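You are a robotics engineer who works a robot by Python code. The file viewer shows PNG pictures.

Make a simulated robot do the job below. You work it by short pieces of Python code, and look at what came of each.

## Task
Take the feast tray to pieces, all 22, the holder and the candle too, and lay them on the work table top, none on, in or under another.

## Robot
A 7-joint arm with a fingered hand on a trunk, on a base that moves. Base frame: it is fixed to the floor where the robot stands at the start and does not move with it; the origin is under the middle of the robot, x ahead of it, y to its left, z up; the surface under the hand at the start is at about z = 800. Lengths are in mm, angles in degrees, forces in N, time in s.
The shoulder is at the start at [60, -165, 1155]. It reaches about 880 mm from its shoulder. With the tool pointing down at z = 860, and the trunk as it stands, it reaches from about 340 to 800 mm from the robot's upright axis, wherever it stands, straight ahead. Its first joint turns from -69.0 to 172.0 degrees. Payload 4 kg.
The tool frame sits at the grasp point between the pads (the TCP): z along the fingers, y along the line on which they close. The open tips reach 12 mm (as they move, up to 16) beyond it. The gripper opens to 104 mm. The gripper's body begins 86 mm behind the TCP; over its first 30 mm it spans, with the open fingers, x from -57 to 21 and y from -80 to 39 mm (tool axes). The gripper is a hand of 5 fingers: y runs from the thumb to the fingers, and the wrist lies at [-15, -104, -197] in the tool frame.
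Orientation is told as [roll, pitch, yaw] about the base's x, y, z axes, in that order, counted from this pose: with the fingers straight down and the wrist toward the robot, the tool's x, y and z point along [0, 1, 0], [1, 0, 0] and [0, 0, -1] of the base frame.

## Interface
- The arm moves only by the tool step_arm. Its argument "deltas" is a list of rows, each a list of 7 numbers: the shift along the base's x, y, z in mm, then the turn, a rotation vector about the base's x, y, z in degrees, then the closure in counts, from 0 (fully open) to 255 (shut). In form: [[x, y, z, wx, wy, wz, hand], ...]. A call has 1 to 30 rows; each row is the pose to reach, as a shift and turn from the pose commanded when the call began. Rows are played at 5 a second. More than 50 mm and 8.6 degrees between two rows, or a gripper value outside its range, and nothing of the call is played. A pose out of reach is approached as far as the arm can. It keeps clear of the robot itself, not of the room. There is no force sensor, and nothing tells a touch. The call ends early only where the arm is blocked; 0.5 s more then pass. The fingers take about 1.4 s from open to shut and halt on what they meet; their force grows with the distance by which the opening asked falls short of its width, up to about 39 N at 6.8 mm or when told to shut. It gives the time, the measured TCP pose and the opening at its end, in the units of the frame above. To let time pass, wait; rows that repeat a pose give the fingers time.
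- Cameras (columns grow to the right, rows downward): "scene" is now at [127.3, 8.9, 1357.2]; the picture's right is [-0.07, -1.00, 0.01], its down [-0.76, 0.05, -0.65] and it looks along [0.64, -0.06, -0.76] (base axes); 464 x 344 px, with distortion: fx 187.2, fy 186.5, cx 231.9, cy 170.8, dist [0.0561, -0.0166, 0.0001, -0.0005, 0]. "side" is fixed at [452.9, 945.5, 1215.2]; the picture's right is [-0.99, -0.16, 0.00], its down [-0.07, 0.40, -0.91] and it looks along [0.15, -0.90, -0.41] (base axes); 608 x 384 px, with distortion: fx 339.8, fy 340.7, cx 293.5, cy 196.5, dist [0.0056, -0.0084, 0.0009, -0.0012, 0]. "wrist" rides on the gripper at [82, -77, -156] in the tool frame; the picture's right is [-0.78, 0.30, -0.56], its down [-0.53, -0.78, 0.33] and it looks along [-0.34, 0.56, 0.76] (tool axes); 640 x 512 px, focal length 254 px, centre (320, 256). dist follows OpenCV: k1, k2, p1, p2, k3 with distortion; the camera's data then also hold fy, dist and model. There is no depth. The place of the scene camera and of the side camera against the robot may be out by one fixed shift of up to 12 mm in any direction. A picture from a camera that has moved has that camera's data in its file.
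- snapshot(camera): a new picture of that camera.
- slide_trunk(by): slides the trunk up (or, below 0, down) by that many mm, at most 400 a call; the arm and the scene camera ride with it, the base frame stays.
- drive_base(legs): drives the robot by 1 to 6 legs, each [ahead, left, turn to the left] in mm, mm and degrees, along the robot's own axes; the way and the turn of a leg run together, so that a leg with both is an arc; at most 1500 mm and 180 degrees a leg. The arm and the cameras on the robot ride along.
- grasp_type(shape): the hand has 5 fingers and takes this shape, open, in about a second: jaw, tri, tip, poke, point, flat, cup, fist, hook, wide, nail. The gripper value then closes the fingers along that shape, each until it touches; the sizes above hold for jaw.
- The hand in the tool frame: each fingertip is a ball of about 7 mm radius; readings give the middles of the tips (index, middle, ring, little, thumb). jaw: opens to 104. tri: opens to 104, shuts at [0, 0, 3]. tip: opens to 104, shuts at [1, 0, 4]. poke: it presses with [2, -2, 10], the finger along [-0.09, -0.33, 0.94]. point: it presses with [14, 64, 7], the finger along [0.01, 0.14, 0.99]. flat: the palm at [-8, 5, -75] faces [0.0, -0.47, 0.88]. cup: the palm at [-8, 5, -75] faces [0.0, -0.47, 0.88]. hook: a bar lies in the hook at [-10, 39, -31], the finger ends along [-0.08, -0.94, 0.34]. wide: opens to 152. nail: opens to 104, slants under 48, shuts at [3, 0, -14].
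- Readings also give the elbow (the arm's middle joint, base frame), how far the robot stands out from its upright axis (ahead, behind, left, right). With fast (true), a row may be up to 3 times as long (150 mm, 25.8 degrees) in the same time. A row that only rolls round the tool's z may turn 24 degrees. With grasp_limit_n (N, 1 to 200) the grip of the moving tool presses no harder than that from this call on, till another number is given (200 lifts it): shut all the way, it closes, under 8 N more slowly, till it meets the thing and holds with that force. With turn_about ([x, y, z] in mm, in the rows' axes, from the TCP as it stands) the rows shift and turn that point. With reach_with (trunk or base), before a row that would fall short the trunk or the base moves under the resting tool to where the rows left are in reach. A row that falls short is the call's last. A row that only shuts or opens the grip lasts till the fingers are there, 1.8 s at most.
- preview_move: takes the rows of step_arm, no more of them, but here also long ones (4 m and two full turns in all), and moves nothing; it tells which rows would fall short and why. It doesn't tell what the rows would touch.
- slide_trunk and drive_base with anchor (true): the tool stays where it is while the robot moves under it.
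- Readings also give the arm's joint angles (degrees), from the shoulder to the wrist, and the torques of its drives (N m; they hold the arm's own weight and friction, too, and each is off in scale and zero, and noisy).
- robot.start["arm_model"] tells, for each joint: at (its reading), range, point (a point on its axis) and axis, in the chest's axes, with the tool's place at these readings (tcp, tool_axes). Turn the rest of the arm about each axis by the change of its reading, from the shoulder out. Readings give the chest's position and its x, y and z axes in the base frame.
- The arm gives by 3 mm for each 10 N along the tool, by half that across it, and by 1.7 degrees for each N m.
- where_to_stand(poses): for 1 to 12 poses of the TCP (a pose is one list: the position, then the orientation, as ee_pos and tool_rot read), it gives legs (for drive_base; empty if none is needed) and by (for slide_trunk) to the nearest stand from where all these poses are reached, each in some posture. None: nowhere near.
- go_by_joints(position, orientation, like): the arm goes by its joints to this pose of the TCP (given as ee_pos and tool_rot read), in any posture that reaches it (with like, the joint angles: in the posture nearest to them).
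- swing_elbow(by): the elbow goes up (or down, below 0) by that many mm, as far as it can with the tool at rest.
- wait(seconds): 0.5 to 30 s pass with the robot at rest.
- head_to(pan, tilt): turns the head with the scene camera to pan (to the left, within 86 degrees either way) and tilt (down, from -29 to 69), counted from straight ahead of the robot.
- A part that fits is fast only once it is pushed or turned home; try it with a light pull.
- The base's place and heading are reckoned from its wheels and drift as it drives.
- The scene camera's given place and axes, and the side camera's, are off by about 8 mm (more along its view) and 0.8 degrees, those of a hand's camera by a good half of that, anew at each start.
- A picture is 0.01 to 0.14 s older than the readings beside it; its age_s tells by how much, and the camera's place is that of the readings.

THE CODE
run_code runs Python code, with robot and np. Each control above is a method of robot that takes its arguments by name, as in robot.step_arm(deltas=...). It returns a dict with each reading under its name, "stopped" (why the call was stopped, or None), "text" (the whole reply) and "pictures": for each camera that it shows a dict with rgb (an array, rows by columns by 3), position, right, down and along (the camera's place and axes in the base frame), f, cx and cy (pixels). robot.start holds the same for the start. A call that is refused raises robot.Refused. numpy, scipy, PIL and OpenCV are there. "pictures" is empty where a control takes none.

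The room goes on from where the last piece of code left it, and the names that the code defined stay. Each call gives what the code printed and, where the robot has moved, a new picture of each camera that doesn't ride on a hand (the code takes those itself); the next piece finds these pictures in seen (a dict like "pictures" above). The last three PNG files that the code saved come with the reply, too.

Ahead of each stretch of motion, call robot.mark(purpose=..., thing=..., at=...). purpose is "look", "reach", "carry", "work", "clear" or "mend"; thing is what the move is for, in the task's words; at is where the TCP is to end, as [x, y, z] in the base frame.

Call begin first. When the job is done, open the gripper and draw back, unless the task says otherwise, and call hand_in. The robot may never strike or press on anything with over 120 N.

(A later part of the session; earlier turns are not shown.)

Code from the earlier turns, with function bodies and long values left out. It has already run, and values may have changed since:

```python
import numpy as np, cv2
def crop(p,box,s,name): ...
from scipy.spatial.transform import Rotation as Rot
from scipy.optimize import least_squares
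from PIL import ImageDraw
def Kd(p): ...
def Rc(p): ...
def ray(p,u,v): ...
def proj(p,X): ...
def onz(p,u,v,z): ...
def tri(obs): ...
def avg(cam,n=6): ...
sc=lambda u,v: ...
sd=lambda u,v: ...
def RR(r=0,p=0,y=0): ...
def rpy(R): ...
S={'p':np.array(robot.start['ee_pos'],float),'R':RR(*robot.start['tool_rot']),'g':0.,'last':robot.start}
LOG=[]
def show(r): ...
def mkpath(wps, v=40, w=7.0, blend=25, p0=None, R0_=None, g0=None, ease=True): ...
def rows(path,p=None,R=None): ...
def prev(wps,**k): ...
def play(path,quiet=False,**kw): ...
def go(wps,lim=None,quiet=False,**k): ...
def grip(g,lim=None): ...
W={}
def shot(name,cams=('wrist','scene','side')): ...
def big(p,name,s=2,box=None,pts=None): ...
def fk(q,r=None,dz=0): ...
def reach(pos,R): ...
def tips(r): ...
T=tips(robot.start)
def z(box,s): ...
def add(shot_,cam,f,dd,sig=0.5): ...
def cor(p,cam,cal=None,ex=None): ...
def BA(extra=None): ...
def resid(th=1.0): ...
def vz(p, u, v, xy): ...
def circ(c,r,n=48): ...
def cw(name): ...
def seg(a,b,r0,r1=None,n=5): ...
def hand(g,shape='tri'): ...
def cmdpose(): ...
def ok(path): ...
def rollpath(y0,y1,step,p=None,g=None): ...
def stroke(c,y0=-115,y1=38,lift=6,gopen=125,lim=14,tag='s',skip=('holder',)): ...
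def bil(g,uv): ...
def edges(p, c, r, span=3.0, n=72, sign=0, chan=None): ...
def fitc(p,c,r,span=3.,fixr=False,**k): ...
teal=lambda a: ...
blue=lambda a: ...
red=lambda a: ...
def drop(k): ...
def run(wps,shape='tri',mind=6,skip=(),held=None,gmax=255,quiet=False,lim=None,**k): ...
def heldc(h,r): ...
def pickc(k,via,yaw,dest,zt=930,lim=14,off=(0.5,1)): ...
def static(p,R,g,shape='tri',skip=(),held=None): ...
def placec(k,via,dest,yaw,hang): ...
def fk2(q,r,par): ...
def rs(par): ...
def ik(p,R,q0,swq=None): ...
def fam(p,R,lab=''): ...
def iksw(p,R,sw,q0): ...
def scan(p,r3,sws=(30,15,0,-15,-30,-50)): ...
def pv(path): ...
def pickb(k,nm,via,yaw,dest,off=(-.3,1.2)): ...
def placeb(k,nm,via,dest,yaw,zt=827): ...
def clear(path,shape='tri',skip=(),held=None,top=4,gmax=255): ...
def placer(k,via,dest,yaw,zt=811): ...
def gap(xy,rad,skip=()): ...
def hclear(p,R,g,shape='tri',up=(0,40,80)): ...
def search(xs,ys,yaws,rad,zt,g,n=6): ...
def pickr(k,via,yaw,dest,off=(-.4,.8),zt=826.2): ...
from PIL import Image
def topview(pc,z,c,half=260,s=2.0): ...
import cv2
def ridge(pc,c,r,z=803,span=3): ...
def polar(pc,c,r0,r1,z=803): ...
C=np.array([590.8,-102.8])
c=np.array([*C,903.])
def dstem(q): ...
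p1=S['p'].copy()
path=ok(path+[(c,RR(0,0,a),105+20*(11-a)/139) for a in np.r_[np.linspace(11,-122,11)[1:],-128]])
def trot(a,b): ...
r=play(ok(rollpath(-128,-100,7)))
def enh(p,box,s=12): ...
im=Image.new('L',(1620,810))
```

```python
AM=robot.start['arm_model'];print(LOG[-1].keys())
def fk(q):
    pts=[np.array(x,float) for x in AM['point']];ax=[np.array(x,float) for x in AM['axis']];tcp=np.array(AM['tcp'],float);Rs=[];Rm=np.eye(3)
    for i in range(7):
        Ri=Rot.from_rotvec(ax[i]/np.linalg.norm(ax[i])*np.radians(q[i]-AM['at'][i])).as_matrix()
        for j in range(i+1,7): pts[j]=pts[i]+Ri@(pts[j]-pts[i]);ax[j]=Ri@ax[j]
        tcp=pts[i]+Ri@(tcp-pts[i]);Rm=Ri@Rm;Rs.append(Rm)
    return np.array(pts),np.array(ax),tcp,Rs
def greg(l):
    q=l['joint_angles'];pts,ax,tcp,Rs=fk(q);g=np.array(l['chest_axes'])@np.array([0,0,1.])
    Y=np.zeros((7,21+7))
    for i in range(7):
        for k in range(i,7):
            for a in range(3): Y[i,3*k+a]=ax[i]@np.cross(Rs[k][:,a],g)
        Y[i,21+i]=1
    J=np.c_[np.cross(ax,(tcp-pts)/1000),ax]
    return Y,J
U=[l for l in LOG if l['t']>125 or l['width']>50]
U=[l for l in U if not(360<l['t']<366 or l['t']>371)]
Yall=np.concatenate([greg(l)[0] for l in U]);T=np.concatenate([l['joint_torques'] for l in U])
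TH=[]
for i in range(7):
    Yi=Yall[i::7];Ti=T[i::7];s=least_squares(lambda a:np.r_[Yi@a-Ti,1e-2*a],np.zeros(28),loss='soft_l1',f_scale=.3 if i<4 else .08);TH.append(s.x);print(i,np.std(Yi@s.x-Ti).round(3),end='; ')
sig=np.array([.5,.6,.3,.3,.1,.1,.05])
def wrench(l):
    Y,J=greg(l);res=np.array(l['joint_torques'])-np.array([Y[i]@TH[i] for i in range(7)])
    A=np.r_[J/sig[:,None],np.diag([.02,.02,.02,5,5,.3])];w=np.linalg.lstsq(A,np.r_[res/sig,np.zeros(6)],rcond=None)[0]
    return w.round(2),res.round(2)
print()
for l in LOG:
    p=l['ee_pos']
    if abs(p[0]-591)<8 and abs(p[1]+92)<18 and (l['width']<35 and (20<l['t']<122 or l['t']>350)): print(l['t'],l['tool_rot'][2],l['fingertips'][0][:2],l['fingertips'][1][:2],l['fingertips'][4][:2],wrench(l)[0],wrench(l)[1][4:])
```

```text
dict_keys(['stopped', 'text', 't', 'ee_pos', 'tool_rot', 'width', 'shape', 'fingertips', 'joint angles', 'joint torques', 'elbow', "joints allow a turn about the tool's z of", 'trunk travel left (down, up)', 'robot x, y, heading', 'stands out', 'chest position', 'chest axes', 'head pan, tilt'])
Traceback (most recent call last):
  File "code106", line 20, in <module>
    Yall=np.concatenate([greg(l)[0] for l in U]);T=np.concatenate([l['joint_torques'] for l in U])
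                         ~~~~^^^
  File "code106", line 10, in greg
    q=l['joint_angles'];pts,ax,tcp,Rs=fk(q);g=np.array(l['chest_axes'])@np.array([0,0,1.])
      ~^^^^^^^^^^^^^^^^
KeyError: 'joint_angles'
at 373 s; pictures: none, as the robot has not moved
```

```python
def greg(l):
    q=l['joint angles'];pts,ax,tcp,Rs=fk(q);g=np.array(l['chest axes'])@np.array([0,0,1.])
    Y=np.zeros((7,21+7))
    for i in range(7):
        for k in range(i,7):
            for a in range(3): Y[i,3*k+a]=ax[i]@np.cross(Rs[k][:,a],g)
        Y[i,21+i]=1
    J=np.c_[np.cross(ax,(tcp-pts)/1000),ax]
    return Y,J
Yall=np.concatenate([greg(l)[0] for l in U]);T=np.concatenate([l['joint torques'] for l in U])
TH=[]
for i in range(7):
    Yi=Yall[i::7];Ti=T[i::7];s=least_squares(lambda a:np.r_[Yi@a-Ti,1e-2*a],np.zeros(28),loss='soft_l1',f_scale=.3 if i<4 else .08);TH.append(s.x);print(i,np.std(Yi@s.x-Ti).round(3),end='; ')
sig=np.array([.5,.6,.3,.3,.1,.1,.05])
def wrench(l):
    Y,J=greg(l);res=np.array(l['joint torques'])-np.array([Y[i]@TH[i] for i in range(7)])
    A=np.r_[J/sig[:,None],np.diag([.02,.02,.02,5,5,.3])];w=np.linalg.lstsq(A,np.r_[res/sig,np.zeros(6)],rcond=None)[0]
    return w.round(2),res.round(2)
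print()
for l in LOG:
    p=l['ee_pos']
    if abs(p[0]-591)<8 and abs(p[1]+92)<18 and (l['width']<35 and (20<l['t']<122 or l['t']>350)): print(l['t'],l['tool_rot'][2],l['fingertips'][0][:2],l['fingertips'][1][:2],l['fingertips'][4][:2],wrench(l)[0],wrench(l)[1][4:])
```

```text
0 0.405; 1 0.433; 2 0.444; 3 0.201; 4 0.087; 5 0.101; 6 0.031; 
22.0 0.0 [9.1, 20.1] [-9.5, 23.2] [-0.2, -22.9] [-2.6 -1.2  0.8  0.1 -0.1  0. ] [ 0.2  0.2 -0.1]
22.9 0.1 [9.6, 22.2] [-9.1, 23.3] [1.0, -22.2] [-4.4 -2.4 12.2 -0.  -0.   0. ] [-0.5  0.2 -0. ]
24.9 43.7 [9.3, 21.5] [-8.7, 23.3] [-0.2, -23.1] [ 2.  -3.2  8.7  0.5  0.3  1.9] [ 0.  -1.  -1.3]
30.5 -109.9 [9.1, 23.0] [-9.1, 22.6] [1.0, -22.8] [ 0.7 -0.1 -0.3  0.   0.1 -0.1] [-0. -0.  0.]
34.4 36.3 [9.2, 21.2] [-9.8, 20.6] [-1.0, -23.5] [-0.1  4.7  3.9 -0.1  0.   0. ] [ 0.5 -1.1  0.2]
35.1 36.4 [9.2, 21.2] [-9.8, 20.6] [-1.0, -23.5] [-2.6  3.3 10.4  0.1  0.1  0.1] [ 0.8 -1.3  0.2]
42.0 -114.7 [9.1, 21.6] [-8.9, 20.2] [-0.2, -23.5] [ 1.3  1.8  0.3 -0.  -0.   0. ] [ 0.  -0.4 -0. ]
45.4 37.9 [9.0, 20.9] [-8.8, 19.8] [-0.2, -23.5] [-0.1  4.1  9.7  0.1  0.1  0.3] [ 0.6 -1.6  0.1]
52.6 -127.7 [8.7, 20.7] [-9.0, 22.3] [-0.3, -23.0] [-0.5  0.8  0.6  0.1 -0.1  0. ] [ 0.1 -0.1  0. ]
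56.2 39.2 [10.2, 19.9] [-9.0, 20.6] [1.0, -23.7] [-0.6  0.6  9.6 -0.   0.1  0.1] [ 0.1 -0.9  0.1]
63.0 -127.6 [9.2, 21.1] [-9.7, 21.0] [-1.6, -24.4] [-1.2 -1.4  3.6  0.  -0.1 -0. ] [-0.3  0.6  0.1]
66.6 39.4 [9.2, 21.1] [-7.4, 19.9] [0.2, -24.0] [-1.6  2.3  9.8  0.1  0.1  0.2] [ 0.6 -1.1  0.1]
73.9 -127.7 [9.1, 21.2] [-9.2, 21.4] [-0.5, -23.5] [-0.6 -0.2  1.   0.1 -0.  -0. ] [ 0.1  0.1 -0. ]
77.7 39.1 [10.1, 21.4] [-9.2, 21.4] [-0.5, -23.5] [ 1.6  0.5  7.6 -0.1 -0.   0. ] [-0.3 -0.9 -0. ]
85.0 -127.5 [9.0, 20.9] [-8.6, 20.8] [-0.5, -24.8] [-1.   0.   0.8  0.1 -0.1  0. ] [ 0.1  0.1 -0. ]
88.6 39.5 [9.0, 19.6] [-8.6, 20.8] [1.7, -23.9] [ 1.7 -1.4  9.2  0.   0.   0.1] [-0.4 -0.9 -0. ]
95.8 -127.7 [9.4, 20.7] [-7.8, 20.9] [-0.5, -23.8] [ 1.9  0.8  0.4 -0.   0.   0. ] [-0.2 -0.3  0. ]
99.4 39.4 [9.4, 20.7] [-8.9, 19.9] [-0.5, -23.8] [-0.7  1.4  9.7  0.   0.1  0.1] [ 0.3 -1.1  0.1]
105.5 -127.9 [9.1, 19.7] [-8.2, 21.9] [0.1, -22.8] [-0.3 -0.1  0.8  0.1 -0.1  0. ] [ 0.1  0.  -0. ]
109.1 39.6 [9.8, 20.3] [-9.0, 20.9] [1.0, -22.6] [ 1.4 -1.6  8.7  0.1 -0.   0.2] [-0.4 -0.9 -0.1]
116.5 -127.6 [8.5, 21.0] [-9.0, 21.1] [0.6, -23.4] [ 0.2 -0.3  1.4  0.1 -0.  -0. ] [-0.   0.1  0. ]
120.7 39.0 [8.2, 21.2] [-8.4, 19.9] [0.6, -23.4] [-0.7 -0.4  1.  -0.  -0.1 -0.1] [-0.  -0.   0.1]
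361.3 -127.5 [8.9, 14.7] [-8.8, 15.0] [0.6, -19.4] [-0.4 -0.9  0.9  0.   0.  -0.1] [-0.1  0.2  0.1]
364.8 39.4 [8.6, 6.2] [-9.7, 3.5] [2.9, -3.4] [ 6.1 -2.5 -1.9 -0.  -0.  -0. ] [-1.  -0.  -0.2]
371.7 -127.7 [8.4, 14.4] [-8.6, 15.7] [0.5, -17.8] [-1.  -0.2  0.2  0.1  0.1 -0. ] [ 0.2  0.2 -0. ]
373.5 -100.0 [8.8, 13.1] [-10.3, 14.4] [7.8, -16.4] [ 2.4 -2.3 -1.1  0.  -0.1  0.4] [-0.9 -0.3 -0.1]
at 373 s; pictures: none, as the robot has not moved
```

```python
robot.mark(purpose='mend',thing='stem',at=list(c))
r=play([(c,S['R'],165)]);print(r['fingertips'],wrench(r)[0])
r=grip(255,lim=20);print(wrench(r)[0]);shot('st6')
robot.mark(purpose='work',thing='stem',at=list(c+[0,0,7]))
r=play([(c+[0,0,k],S['R'],255) for k in (2,4.5,7)]);print(r['fingertips'],wrench(r)[0]);shot('st7')
im=Image.new('RGB',(1600,800))
im.paste(big(W['st6']['wrist'],None,5,(210,230,370,390)),(0,0));im.paste(big(W['st7']['wrist'],None,5,(210,230,370,390)),(800,0));im.save('a.png')
print(ridge(cw('st6'),C,77.5),ridge(cw('st7'),C,77.5))
```

```text
t 375.0 pos [591.7, -103.4, 903.4] rot [0.2, 0.1, -99.8] w 38.0 stop None | cmd [ 590.8 -102.8  903. ] [   0.    0. -100.]
  q [99.9, 13.9, -117.0, 68.9, -89.1, 103.0, -29.9] tq [13.81, -0.07, 5.33, -1.77, -0.23, 0.57, 0.03] elbow [389.1, -228.8, 1194.4]
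[[8.6, 25.3, 3.7], [-9.5, 25.2, 3.9], [-24.8, -6.8, -56.3], [-35.8, -8.2, -65.2], [0.9, -25.4, 3.2]] [ 0.1 -0.3 -0.2  0.   0.  -0. ]
t 376.4 pos [591.6, -103.5, 903.3] rot [0.2, 0.1, -99.8] w 21.7 stop None | cmd [ 590.8 -102.8  903. ] [   0.    0. -100.]
  q [99.9, 13.9, -117.0, 68.9, -89.1, 103.0, -29.9] tq [14.06, 0.5, 6.1, -1.31, -0.16, 0.4, 0.04] elbow [389.1, -228.8, 1194.4]
  tips [[8.9, 15.2, 4.1], [-7.8, 16.8, 3.2], [-24.8, -6.8, -56.3], [-36.3, -8.3, -62.6], [-0.5, -21.7, 3.3]]
[-0.2  0.6  0.5  0.1 -0.1  0. ]
t 377.5 pos [591.6, -102.7, 908.5] rot [0.3, 0.0, -99.6] w 16.5 stop None | cmd [ 590.8 -102.8  910. ] [   0.    0. -100.]
  q [100.5, 14.1, -116.8, 69.3, -89.0, 103.5, -30.0] tq [14.68, 0.57, 5.74, -1.41, -0.12, 1.15, 0.0] elbow [390.7, -231.4, 1193.5]
[[8.8, 10.0, 3.1], [-9.2, 14.2, 4.1], [-23.3, -5.9, -64.2], [-37.1, -6.6, -68.9], [1.0, -17.0, 1.3]] [-2.2 -0.9  2.6  0.  -0.   0. ]
(array([ 590., -103.]), np.float64(77.3), 97) (array([ 590.2, -101.8]), np.float64(77.19), 96)
at 378 s; pictures: scene, side, a.png
```

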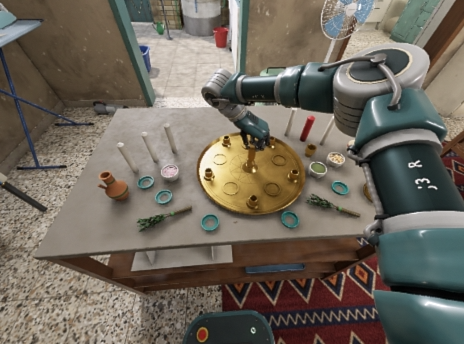

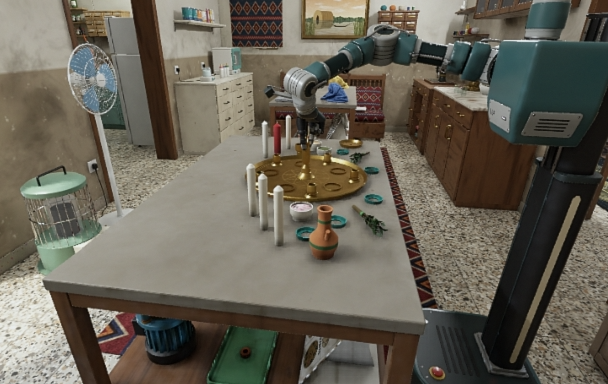

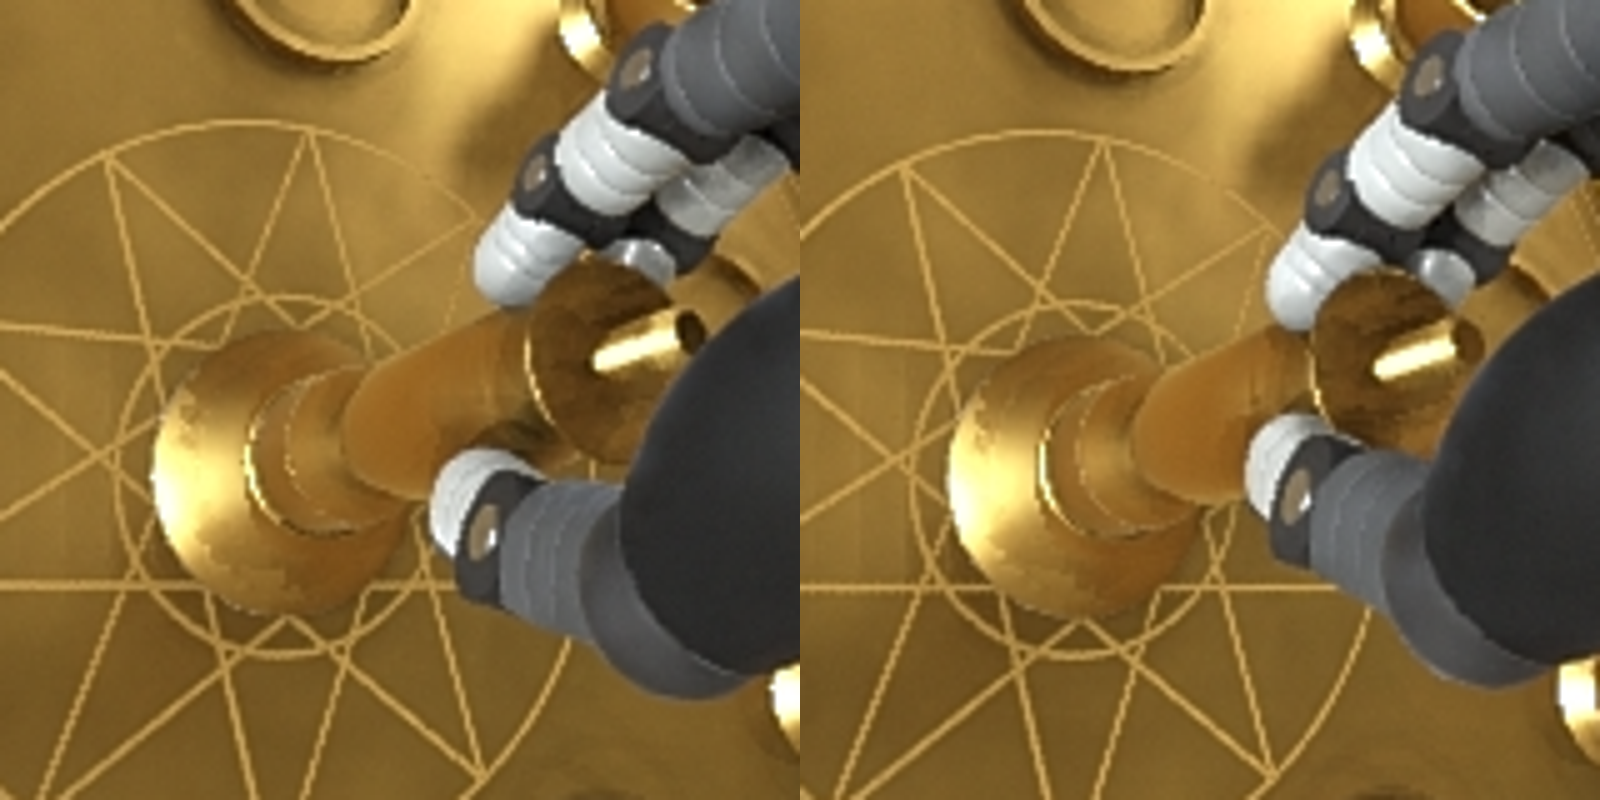

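```python
cand=[]
for n,d in W.items():
    if 'wrist' not in d or n.startswith('st'): continue
    pc=cw(n);o=np.array(pc['position']);P=np.array([[591.8,-82.3,805],[591.8,-82.3,935]])
    if ((P-o)@np.array(pc['along'])).min()<20: continue
    uv=proj(pc,P)
    if uv.min()<5 or uv[:,0].max()>635 or uv[:,1].max()>507: continue
    cand.append((round(np.linalg.norm(uv[0]-uv[1])),n,d['r'].get('t'),uv.round().tolist(),o.round().tolist()))
for x in sorted(cand,reverse=True)[:30]: print(x)
```

```text
(179, 'rL1', 266.8, [[426.0, 381.0], [605.0, 389.0]], [460.0, 130.0, 986.0])
(162, 'rR2', 350.3, [[106.0, 219.0], [74.0, 60.0]], [488.0, -124.0, 1032.0])
(162, 'rFL2', 280.3, [[371.0, 448.0], [524.0, 500.0]], [705.0, 110.0, 1033.0])
(142, 'rN1', 290.9, [[415.0, 284.0], [551.0, 244.0]], [321.0, -73.0, 985.0])
(139, 'bP2', 259.4, [[321.0, 440.0], [450.0, 491.0]], [538.0, 81.0, 1047.0])
(131, 'rL2', 268.2, [[393.0, 379.0], [524.0, 385.0]], [459.0, 131.0, 1031.0])
(109, 'rN2', 292.3, [[387.0, 292.0], [492.0, 262.0]], [320.0, -73.0, 1031.0])
(105, 'bN1', 315.3, [[113.0, 329.0], [55.0, 240.0]], [572.0, -99.0, 992.0])
(99, 'sO4', 239.6, [[414.0, 353.0], [512.0, 366.0]], [283.0, 260.0, 929.0])
(99, 'sO3', 237.7, [[414.0, 353.0], [511.0, 366.0]], [283.0, 260.0, 929.0])
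(97, 'jW1', 301.8, [[260.0, 214.0], [322.0, 139.0]], [407.0, -67.0, 1057.0])
(95, 'jO1', 246.4, [[353.0, 293.0], [443.0, 263.0]], [414.0, 72.0, 1056.0])
(91, 'Rg', 145.3, [[154.0, 216.0], [164.0, 126.0]], [459.0, -142.0, 1090.0])
(91, 'R0', 143.1, [[154.0, 216.0], [164.0, 126.0]], [459.0, -141.0, 1090.0])
(89, 'Lg', 171.1, [[361.0, 361.0], [450.0, 359.0]], [469.0, 144.0, 1091.0])
(89, 'L0', 169.1, [[361.0, 362.0], [450.0, 359.0]], [469.0, 144.0, 1091.0])
(85, 'sO1', 231.5, [[440.0, 302.0], [449.0, 217.0]], [429.0, -92.0, 1086.0])
(82, 'Ng', 158.7, [[271.0, 208.0], [324.0, 146.0]], [395.0, 37.0, 1090.0])
(82, 'N0', 156.9, [[271.0, 208.0], [324.0, 146.0]], [395.0, 37.0, 1090.0])
(79, 'sW1', 212.9, [[312.0, 284.0], [271.0, 217.0]], [394.0, -219.0, 1083.0])
(73, 'sW0', 209.6, [[300.0, 289.0], [259.0, 229.0]], [390.0, -247.0, 1101.0])
(72, 'sO0', 227.8, [[415.0, 307.0], [411.0, 235.0]], [433.0, -120.0, 1106.0])
(71, 'sW2', 214.5, [[319.0, 293.0], [282.0, 233.0]], [394.0, -218.0, 1109.0])
(70, 'jO2', 247.9, [[326.0, 300.0], [392.0, 277.0]], [412.0, 71.0, 1118.0])
(70, 'L1', 172.6, [[340.0, 361.0], [410.0, 359.0]], [471.0, 145.0, 1141.0])
(68, 'jW2', 303.2, [[246.0, 235.0], [288.0, 182.0]], [407.0, -66.0, 1120.0])
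(68, 'dish1', 196.7, [[261.0, 325.0], [325.0, 303.0]], [520.0, 7.0, 1091.0])
(65, 'R1', 146.8, [[151.0, 234.0], [158.0, 169.0]], [458.0, -142.0, 1139.0])
(64, 'N1', 160.2, [[258.0, 224.0], [300.0, 175.0]], [395.0, 37.0, 1140.0])
(56, 'hold6', 34.4, [[248.0, 327.0], [300.0, 308.0]], [480.0, -65.0, 1121.0])
at 378 s; pictures: none, as the robot has not moved
```

```python
def elev(n,cxy=(591.8,-82.3),z0=790,z1=950,hw=35,s=6):
    pc=cw(n);o=np.array(pc['position']);d=np.array([cxy[0]-o[0],cxy[1]-o[1],0]);d/=np.linalg.norm(d);e=np.array([d[1],-d[0],0])
    zs=z1-(np.arange((z1-z0)*s)+.5)/s;us=-hw+(np.arange(2*hw*s)+.5)/s;Z,Uu=np.meshgrid(zs,us,indexing='ij')
    P=np.c_[cxy[0]+Uu.ravel()*e[0],cxy[1]+Uu.ravel()*e[1],Z.ravel()];uv=np.array(proj(pc,P),np.float32).reshape(*Z.shape,2)
    im=Image.fromarray(cv2.remap(pc['rgb'],uv[...,0],uv[...,1],cv2.INTER_CUBIC));dr=ImageDraw.Draw(im)
    for zz in range(z0,z1,10): y=(z1-zz)*s;dr.line([0,y,14,y],fill=(255,0,255));dr.text((16,y-5),str(zz),fill=(255,0,255))
    for u in range(-30,31,10): x=(u+hw)*s;dr.line([x,0,x,10],fill=(255,0,255))
    return im
im=Image.new('RGB',(1680,960))
for i,n in enumerate(('rR2','rN1','sO4','rL1')): im.paste(elev(n),(420*i,0))
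im.save('a.png')
```

```text
at 378 s; pictures: a.png
```

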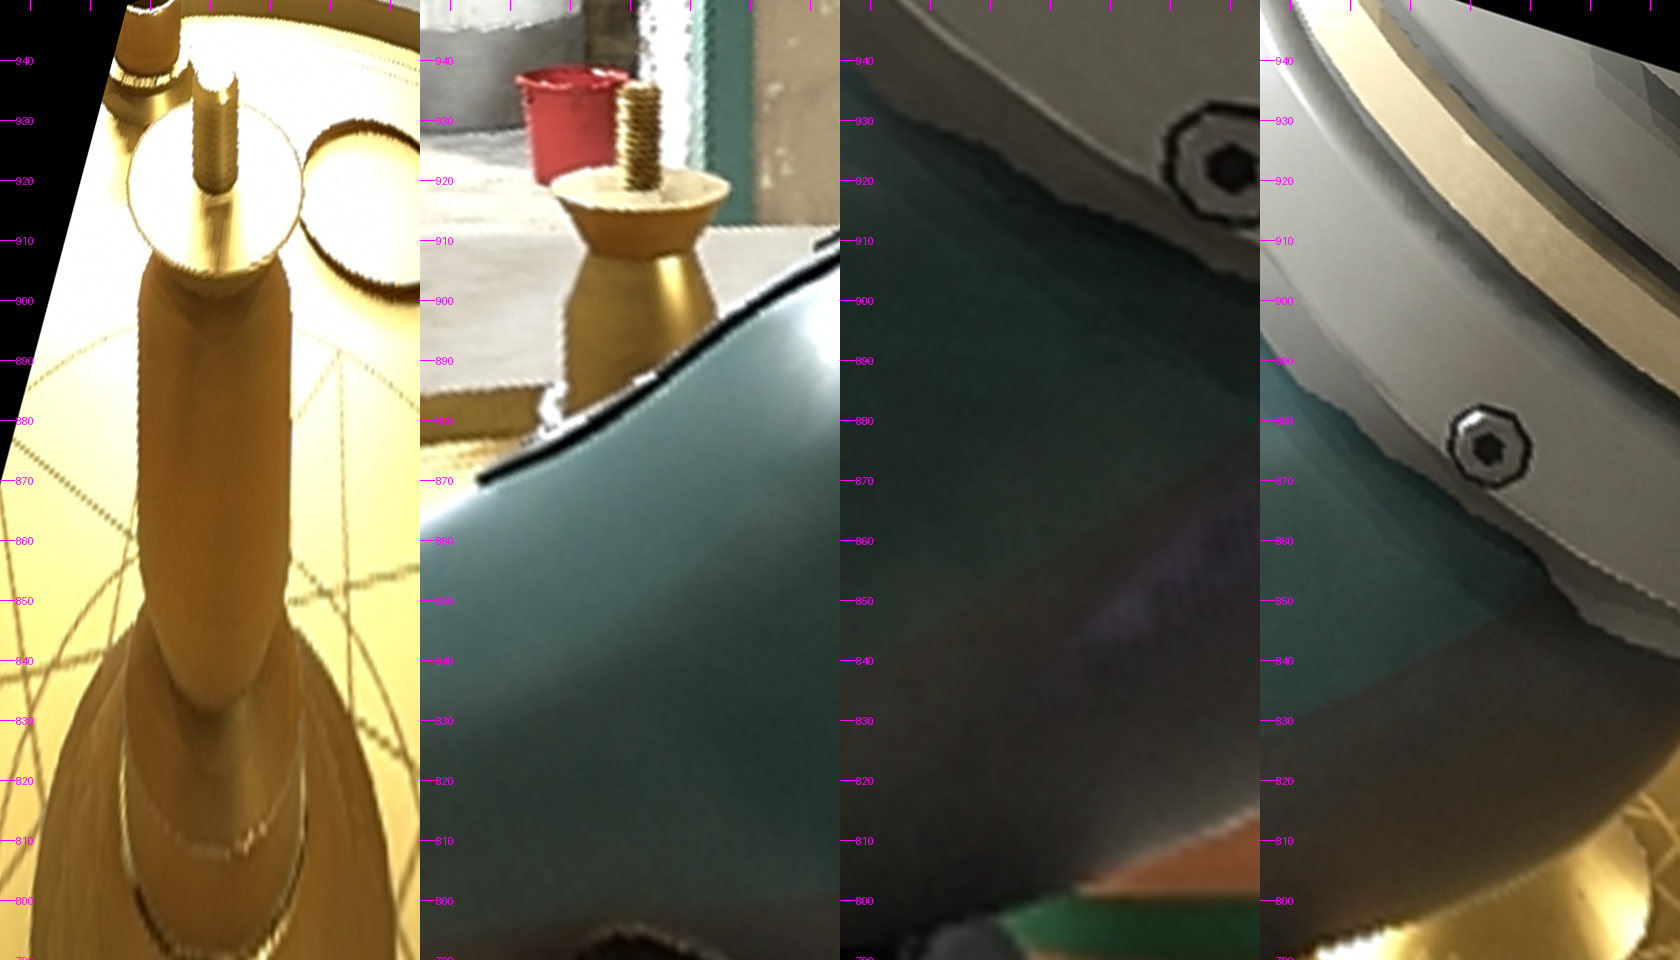

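```python
def dstem(q,dz=0):
    H=hand(q[2]);X=q[0]+H[:,:3]@q[1].T;rho=np.hypot(X[:,0]-C[0],X[:,1]-C[1]);out=[]
    for z0,z1,r in ((858,897,12.75),(917,919.5,14.8),(919,937,4)):
        d=np.maximum(np.maximum(z0+dz-X[:,2],X[:,2]-z1-dz),0);out.append(round(float((np.hypot(np.maximum(rho-r,0),d)-H[:,3]).min()),1))
    return out
c=np.array([590.5,-102.7,889.]);print(dstem((c,S['R'],193)),dstem((c,S['R'],140)))
robot.mark(purpose='mend',thing='stem',at=list(c))
play([(S['p']-[0,0,2],S['R'],255),(S['p']-[0,0,2],S['R'],150)],quiet=True)
r=go([(c,RR(0,0,-110),None,9)],w=5)
r=grip(255,lim=30);print(wrench(r)[0]);shot('st8')
robot.mark(purpose='work',thing='stem',at=list(c))
r=play(ok(rollpath(-110,-95,5,p=c)));print(r['fingertips'],wrench(r));shot('st9');print(trot('st8','st9'))
im=Image.new('RGB',(1600,800))
im.paste(big(W['st8']['wrist'],None,5,(210,230,370,390)),(0,0));im.paste(big(W['st9']['wrist'],None,5,(210,230,370,390)),(800,0));im.save('a.png')
```

```text
[-1.1, 4.6, 12.3] [9.7, 10.1, 12.3]
t 380.7 pos [590.3, -104.2, 889.4] rot [0.2, -0.2, -109.6] w 42.5 stop None | cmd [ 590.5 -102.7  889. ] [   0.    0. -110.]
  q [97.0, 11.9, -116.5, 62.5, -86.0, 105.4, -24.1] tq [13.74, -0.28, 5.13, -1.65, -0.23, 0.52, 0.02] elbow [393.1, -218.1, 1175.1]
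t 382.3 pos [590.7, -104.2, 889.4] rot [0.2, -0.2, -109.6] w 14.8 stop None | cmd [ 590.5 -102.7  889. ] [   0.    0. -110.]
  q [97.0, 11.9, -116.6, 62.5, -86.0, 105.4, -24.1] tq [14.09, -0.08, 5.31, -1.14, 0.05, 0.86, 0.0] elbow [393.7, -215.2, 1175.5]
  tips [[8.8, 10.2, 4.5], [-8.8, 14.1, 4.4], [-24.5, -7.3, -58.6], [-35.7, -7.9, -64.2], [1.1, -18.7, 3.0]]
[-1.7  0.1  0.9  0.  -0.   0. ]
t 383.6 pos [593.6, -104.7, 888.3] rot [0.3, -0.1, -95.0] w 11.7 stop None | cmd [ 590.5 -102.7  889. ] [  0.   0. -95.]
  q [99.3, 14.5, -117.8, 71.3, -91.9, 100.6, -32.0] tq [13.38, -1.35, 6.71, 0.22, 1.06, 1.3, -0.1] elbow [390.2, -232.0, 1188.6]
[[3.6, 10.9, 3.0], [-5.4, 14.0, 3.5], [-25.0, -5.2, -64.3], [-36.9, -4.9, -70.1], [2.7, -18.5, 3.1]] (array([-6.8,  2.5,  3. , -0. , -0. , -0.1]), array([-0.1, -1.5,  0.9,  1.8,  1.4,  0.8, -0.1]))
(array([ 590.7, -102. ]), array([ 590.3, -103. ]), np.float64(0.0))
at 384 s; pictures: scene, side, a.png
```

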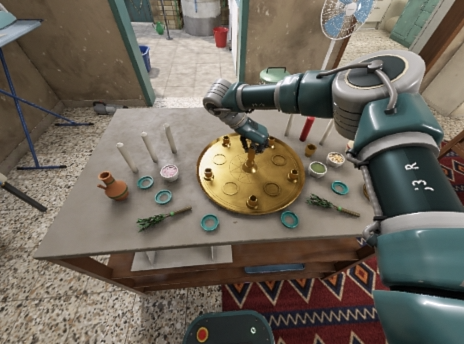

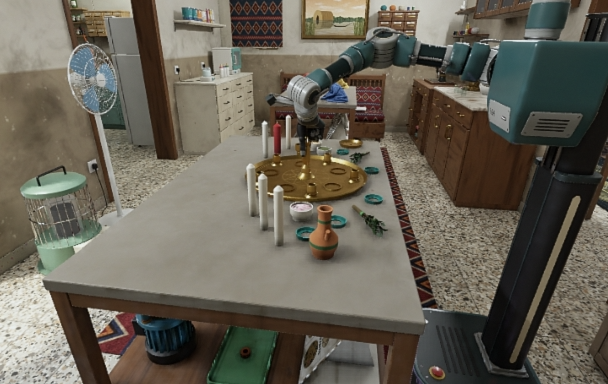

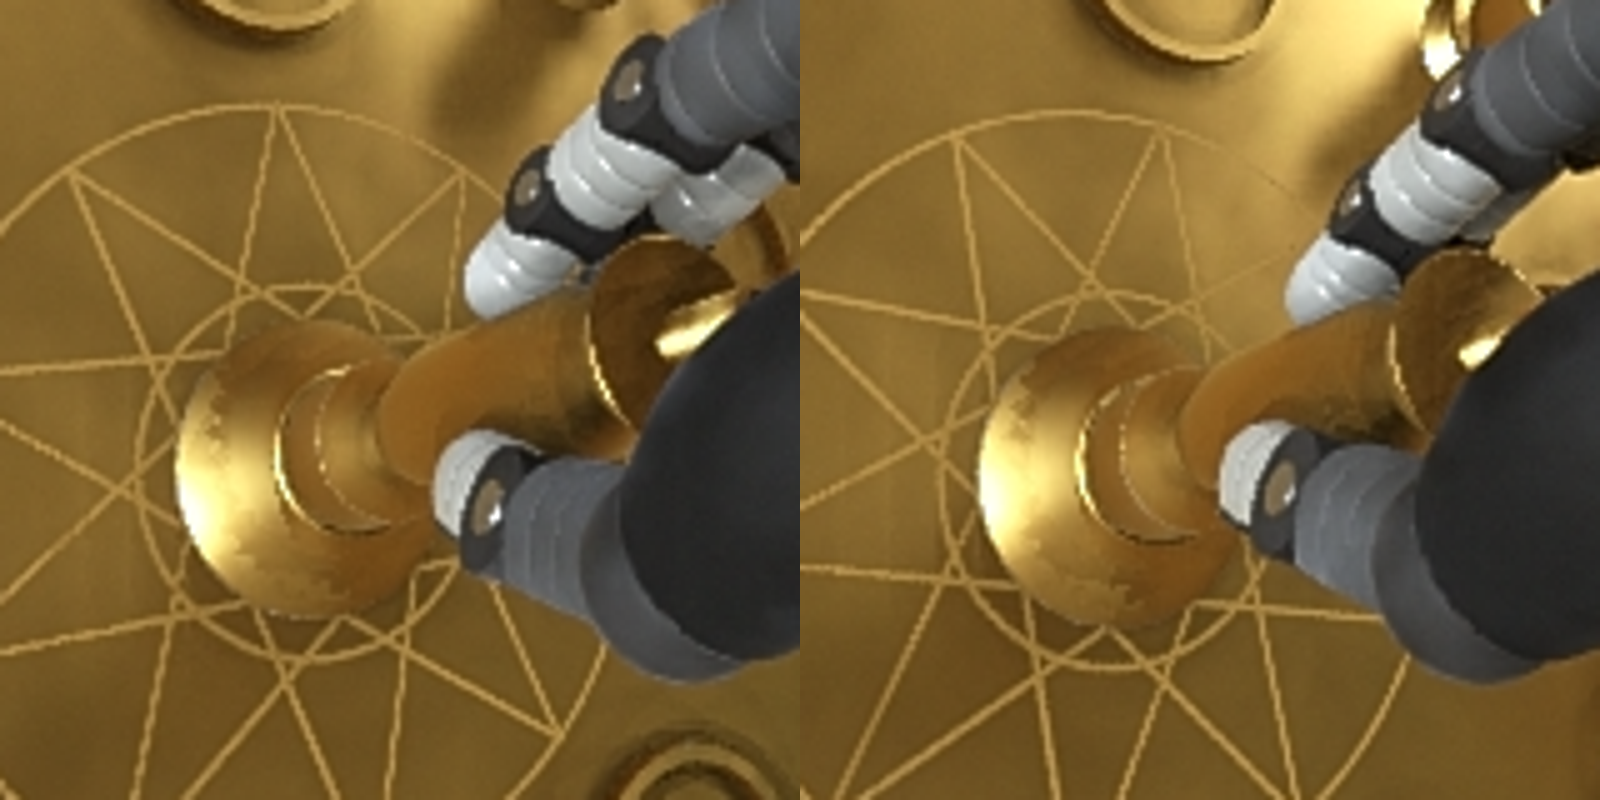

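```python
robot.mark(purpose='work',thing='stem',at=list(c))
r=play([(c,S['R'],160)]);print(r['fingertips'],wrench(r)[0])
r=grip(255,lim=12);print(wrench(r)[0]);shot('st10');A0=avg('wrist',6)
r=play(ok(rollpath(-95,-70,7,p=c)));print(r['fingertips'],wrench(r));shot('st11');A1=avg('wrist',6);print(trot('st10','st11'))
im=Image.new('RGB',(1600,1600))
im.paste(big(A0,None,8,(265,260,365,360)),(0,0));im.paste(big(A1,None,8,(265,260,365,360)),(800,0))
im.paste(enh(A0,(265,260,365,360),8).convert('RGB'),(0,800));im.paste(enh(A1,(265,260,365,360),8).convert('RGB'),(800,800));im.save('a.png')
```

```text
t 385.4 pos [591.5, -104.2, 889.5] rot [0.0, 0.0, -94.9] w 40.3 stop None | cmd [ 590.5 -102.7  889. ] [  0.   0. -95.]
  q [99.2, 14.5, -117.7, 71.4, -91.8, 100.6, -32.1] tq [13.88, -0.03, 5.59, -1.24, -0.28, 0.56, 0.05] elbow [390.2, -232.0, 1188.6]
[[7.8, 26.2, 4.1], [-8.4, 26.9, 4.0], [-24.9, -6.7, -55.9], [-36.1, -8.4, -61.9], [0.4, -27.2, 3.3]] [-0.6  0.1  0.1 -0.  -0.1  0. ]
t 387.1 pos [591.6, -104.4, 889.3] rot [0.0, -0.1, -94.8] w 17.8 stop None | cmd [ 590.5 -102.7  889. ] [  0.   0. -95.]
  q [99.2, 14.5, -117.7, 71.4, -91.8, 100.6, -32.0] tq [14.15, 0.44, 6.54, -1.34, -0.13, 0.57, 0.03] elbow [390.2, -232.0, 1188.6]
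  tips [[8.1, 11.4, 3.6], [-8.2, 14.8, 4.0], [-24.6, -7.1, -59.8], [-35.2, -7.3, -66.7], [-0.7, -20.0, 3.0]]
[-0.7  0.7  1.7  0.1 -0.  -0. ]
t 388.7 pos [592.2, -103.3, 889.0] rot [-0.2, -0.2, -69.9] w 18.5 stop None | cmd [ 590.5 -102.7  889. ] [  0.   0. -70.]
  q [102.4, 19.7, -119.8, 84.5, -102.1, 91.1, -46.1] tq [12.68, 0.63, 5.88, -1.22, -0.18, 0.77, -0.12] elbow [381.1, -263.4, 1201.2]
[[8.1, 12.2, 4.3], [-9.0, 12.6, 2.3], [-24.9, -5.7, -65.7], [-36.6, -6.2, -70.6], [3.9, -20.0, 1.8]] (array([-1.7, -1.2,  0.4,  0. ,  0. ,  0.1]), array([-0.4,  0.6, -0.3,  0.3,  0.2,  0.4, -0.1]))
(array([ 588.7, -101.7]), array([ 588.2, -102.5]), np.float64(0.0))
at 389 s; pictures: scene, side, a.png
```

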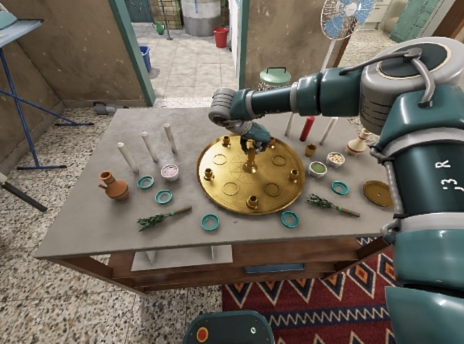

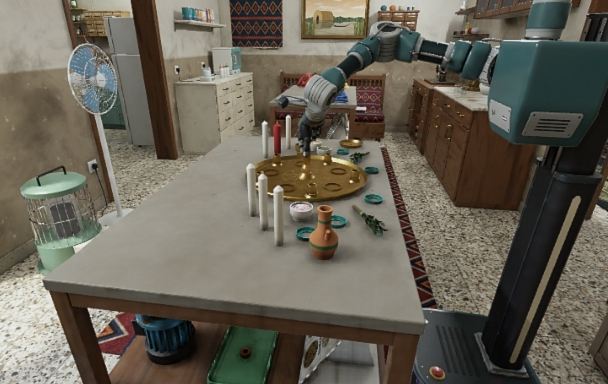

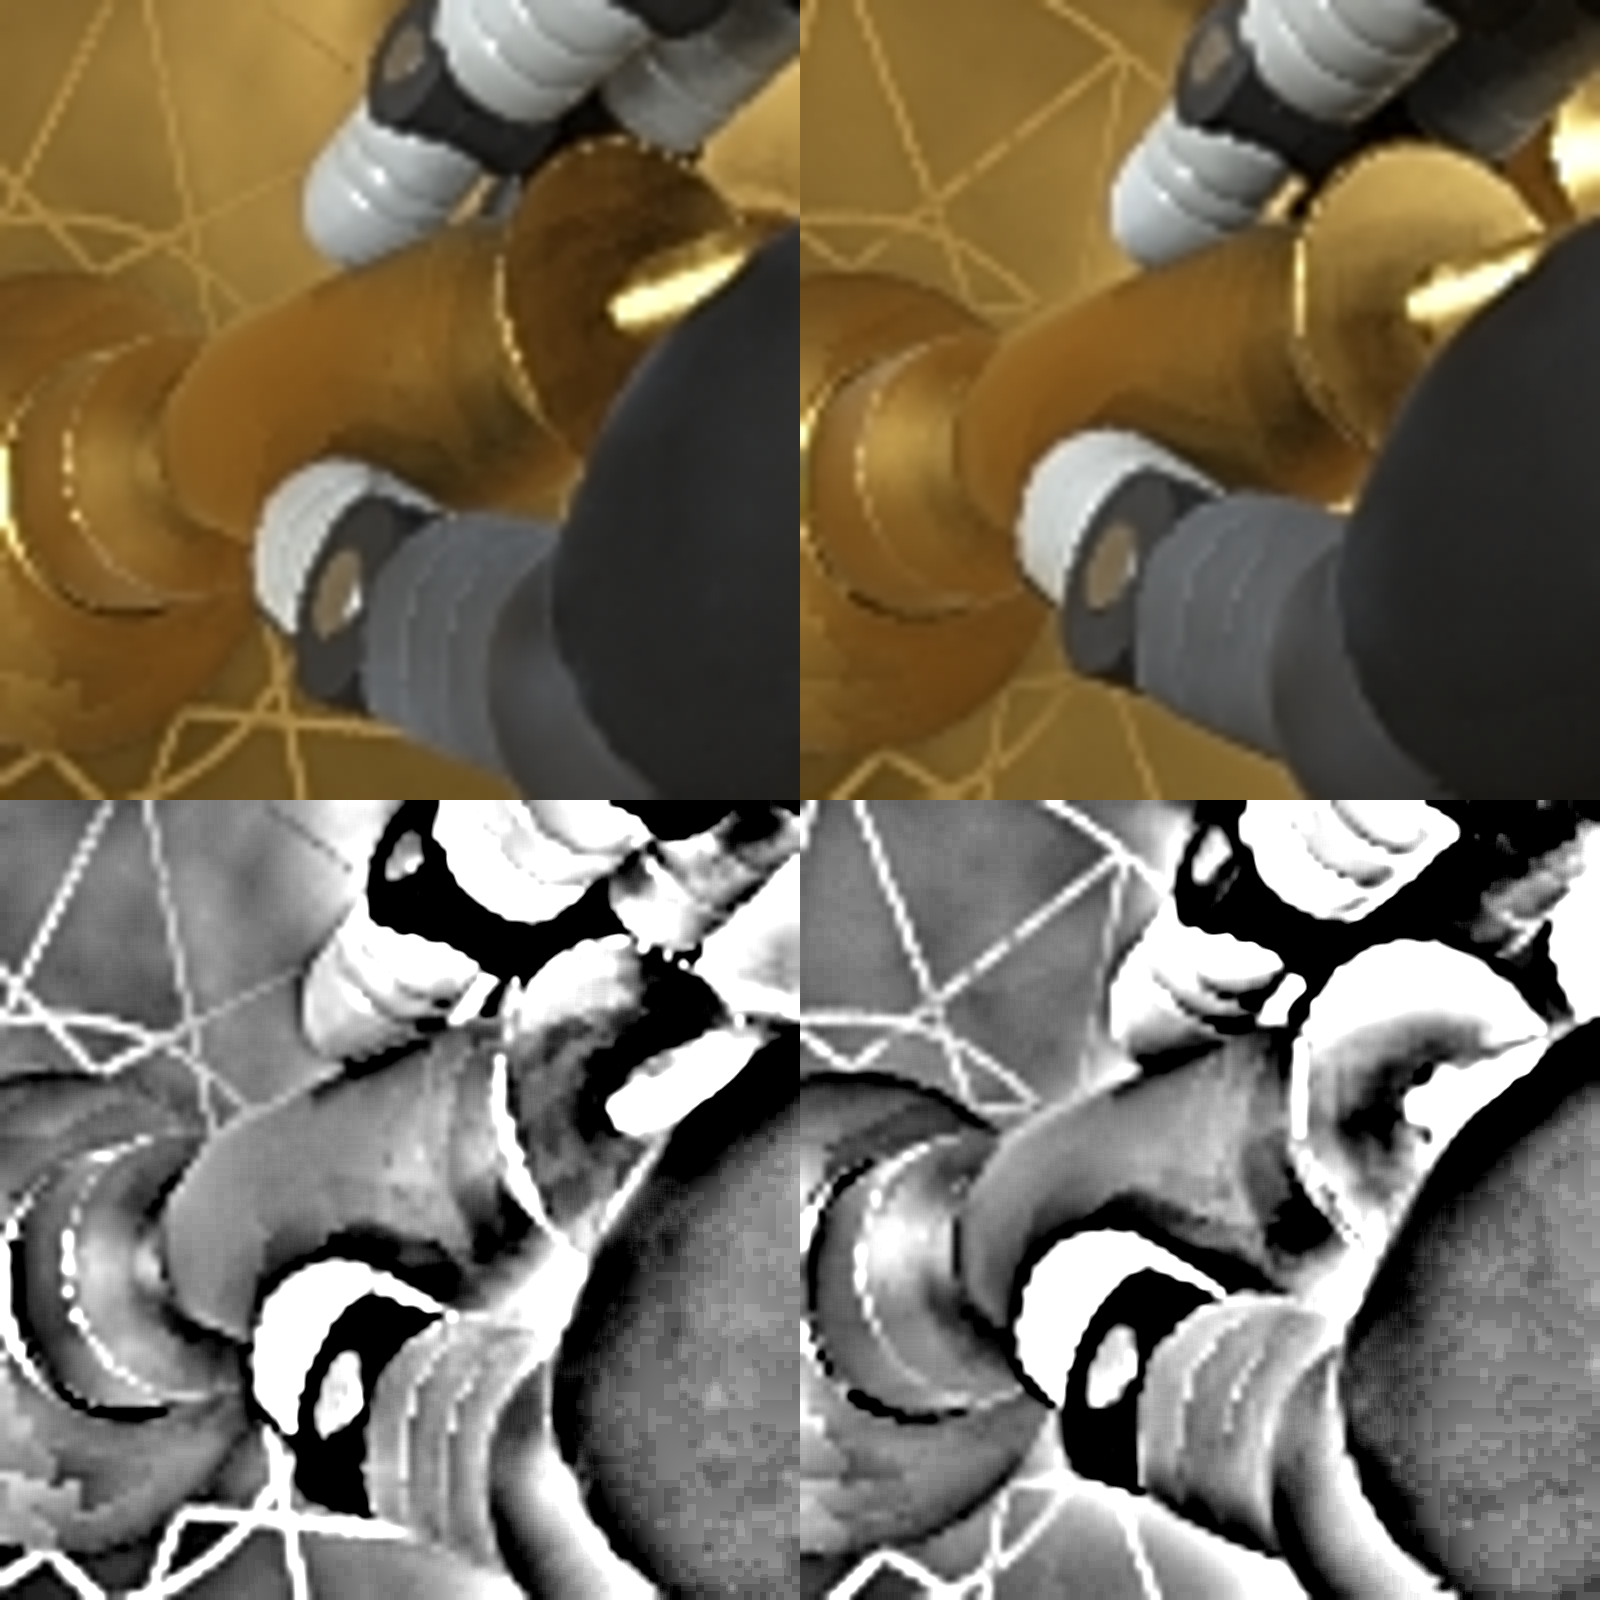

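```python
def Rs(az,al):
    a,b=np.radians([az,al]);zz=np.array([np.cos(b)*np.cos(a),np.cos(b)*np.sin(a),-np.sin(b)]);xx=np.array([np.sin(b)*np.cos(a),np.sin(b)*np.sin(a),np.cos(b)])
    return np.c_[xx,np.cross(zz,xx),zz]
def circum(r):
    T=np.array(r['fingertips'])[[0,1,4],:2];A=2*(T[1:]-T[0]);b=(T[1:]**2).sum(1)-(T[0]**2).sum();q=np.linalg.solve(A,b)
    return (np.array(r['ee_pos'])+RR(*r['tool_rot'])@np.r_[q,3])[:2].round(1),q.round(1),np.linalg.norm(T[0]-q).round(1)
for l in LOG[-14:]:
    if 12<l['width']<24: print(l['t'],circum(l))
for n in ('st10','st11'): print(ridge(cw(n),C,77.5))
C=np.array([588.8,-102.3])
def sp(az,al,zc=882,g=130): R=Rs(az,al);return (np.r_[C,zc]-R[:,2]*3.5,R,g)
for al in (25,35):
  for a0,a1 in ((20,140),(0,140),(-15,140),(-30,140)):
    pp=[sp(20+(a0-20)*s,90+(al-90)*s) for s in np.linspace(0,1,9)[1:]]+[sp(a,al) for a in np.linspace(a0,a1,15)[1:]]
    r=robot.preview_move(deltas=rows(pp));print(al,a0,a1,r['text'].split('\n')[0][:300])
print(r.keys())
```

```text
371.7 (array([ 590.6, -103.5]), array([-1.3, -0.3]), np.float64(17.6))
373.5 (array([ 589.1, -100.3]), array([-1.8, -1.3]), np.float64(17.9))
376.4 (array([ 590.8, -101.4]), array([-1.2, -1.9]), np.float64(19.8))
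377.5 (array([ 588.6, -101. ]), array([-3.3, -1.1]), np.float64(16.4))
382.3 (array([ 588.4, -101.2]), array([-3.2, -2.1]), np.float64(17.1))
387.1 (array([ 588.5, -101.8]), array([-3.3, -2.3]), np.float64(17.8))
388.7 (array([ 590.4, -100.8]), array([-0.8, -3. ]), np.float64(17.6))
(array([ 588.7, -101.7]), np.float64(77.6), 94)
(array([ 588.2, -102.5]), np.float64(77.48), 96)
25 20 140 would fall short: row 9, 10, 11, 12, 13, 14, 15, 16, 17, 18, 19, 20, 21, 22 (row 9: joint 3, 5 at its end (1 is at the shoulder); short by 3.0 mm and 5.0 degrees; another posture of the arm reaches the last pose; with reach_with the robot looks for a place from which the rows are in reach)
25 0 140 would fall short: row 11, 12, 13, 14, 15, 16, 17, 18, 19, 20, 21, 22 (row 11: joint 3, 5 at its end (1 is at the shoulder); short by 2.0 mm and 7.0 degrees; another posture of the arm reaches the last pose; with reach_with the robot looks for a place from which the rows are in reach)
25 -15 140 would fall short: row 12, 13, 14, 15, 16, 17, 18, 19, 20, 21, 22 (row 12: joint 3, 5 at its end (1 is at the shoulder); short by 2.0 mm and 6.0 degrees; another posture of the arm reaches the last pose; with reach_with the robot looks for a place from which the rows are in reach)
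25 -30 140 would fall short: row 13, 14, 15, 16, 17, 18, 19, 20, 21, 22 (row 13: joint 3, 5 at its end (1 is at the shoulder); short by 2.0 mm and 8.0 degrees; another posture of the arm reaches the last pose; with reach_with the robot looks for a place from which the rows are in reach)
35 20 140 would fall short: row 10, 11, 12, 13, 14, 15, 16, 17, 18, 19, 20, 21 (row 10: joint 3, 5 at its end (1 is at the shoulder); short by 2.0 mm and 5.0 degrees; another posture of the arm reaches the last pose; with reach_with the robot looks for a place from which the rows are in reach)
35 0 140 would fall short: row 12, 13, 14, 15, 16, 17, 18, 19, 20, 21, 22 (row 12: joint 3, 5 at its end (1 is at the shoulder); short by 2.0 mm and 8.0 degrees; another posture of the arm reaches the last pose; with reach_with the robot looks for a place from which the rows are in reach)
35 -15 140 would fall short: row 13, 14, 15, 16, 17, 18, 19, 20, 21, 22 (row 13: joint 3, 5 at its end (1 is at the shoulder); short by 1.0 mm and 9.0 degrees; another posture of the arm reaches the last pose; with reach_with the robot looks for a place from which the rows are in reach)
35 -30 140 would fall short: row 14, 15, 16, 17, 18, 19, 20, 21, 22 (row 14: joint 3, 5 at its end (1 is at the shoulder); short by 2.0 mm and 11.0 degrees; another posture of the arm reaches the last pose; with reach_with the robot looks for a place from which the rows are in reach)
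dict_keys(['stopped', 'text', 'would fall short', 'fingertips at the last pose, as now bent (base frame)', 'pictures'])
at 389 s; pictures: scene, side
```

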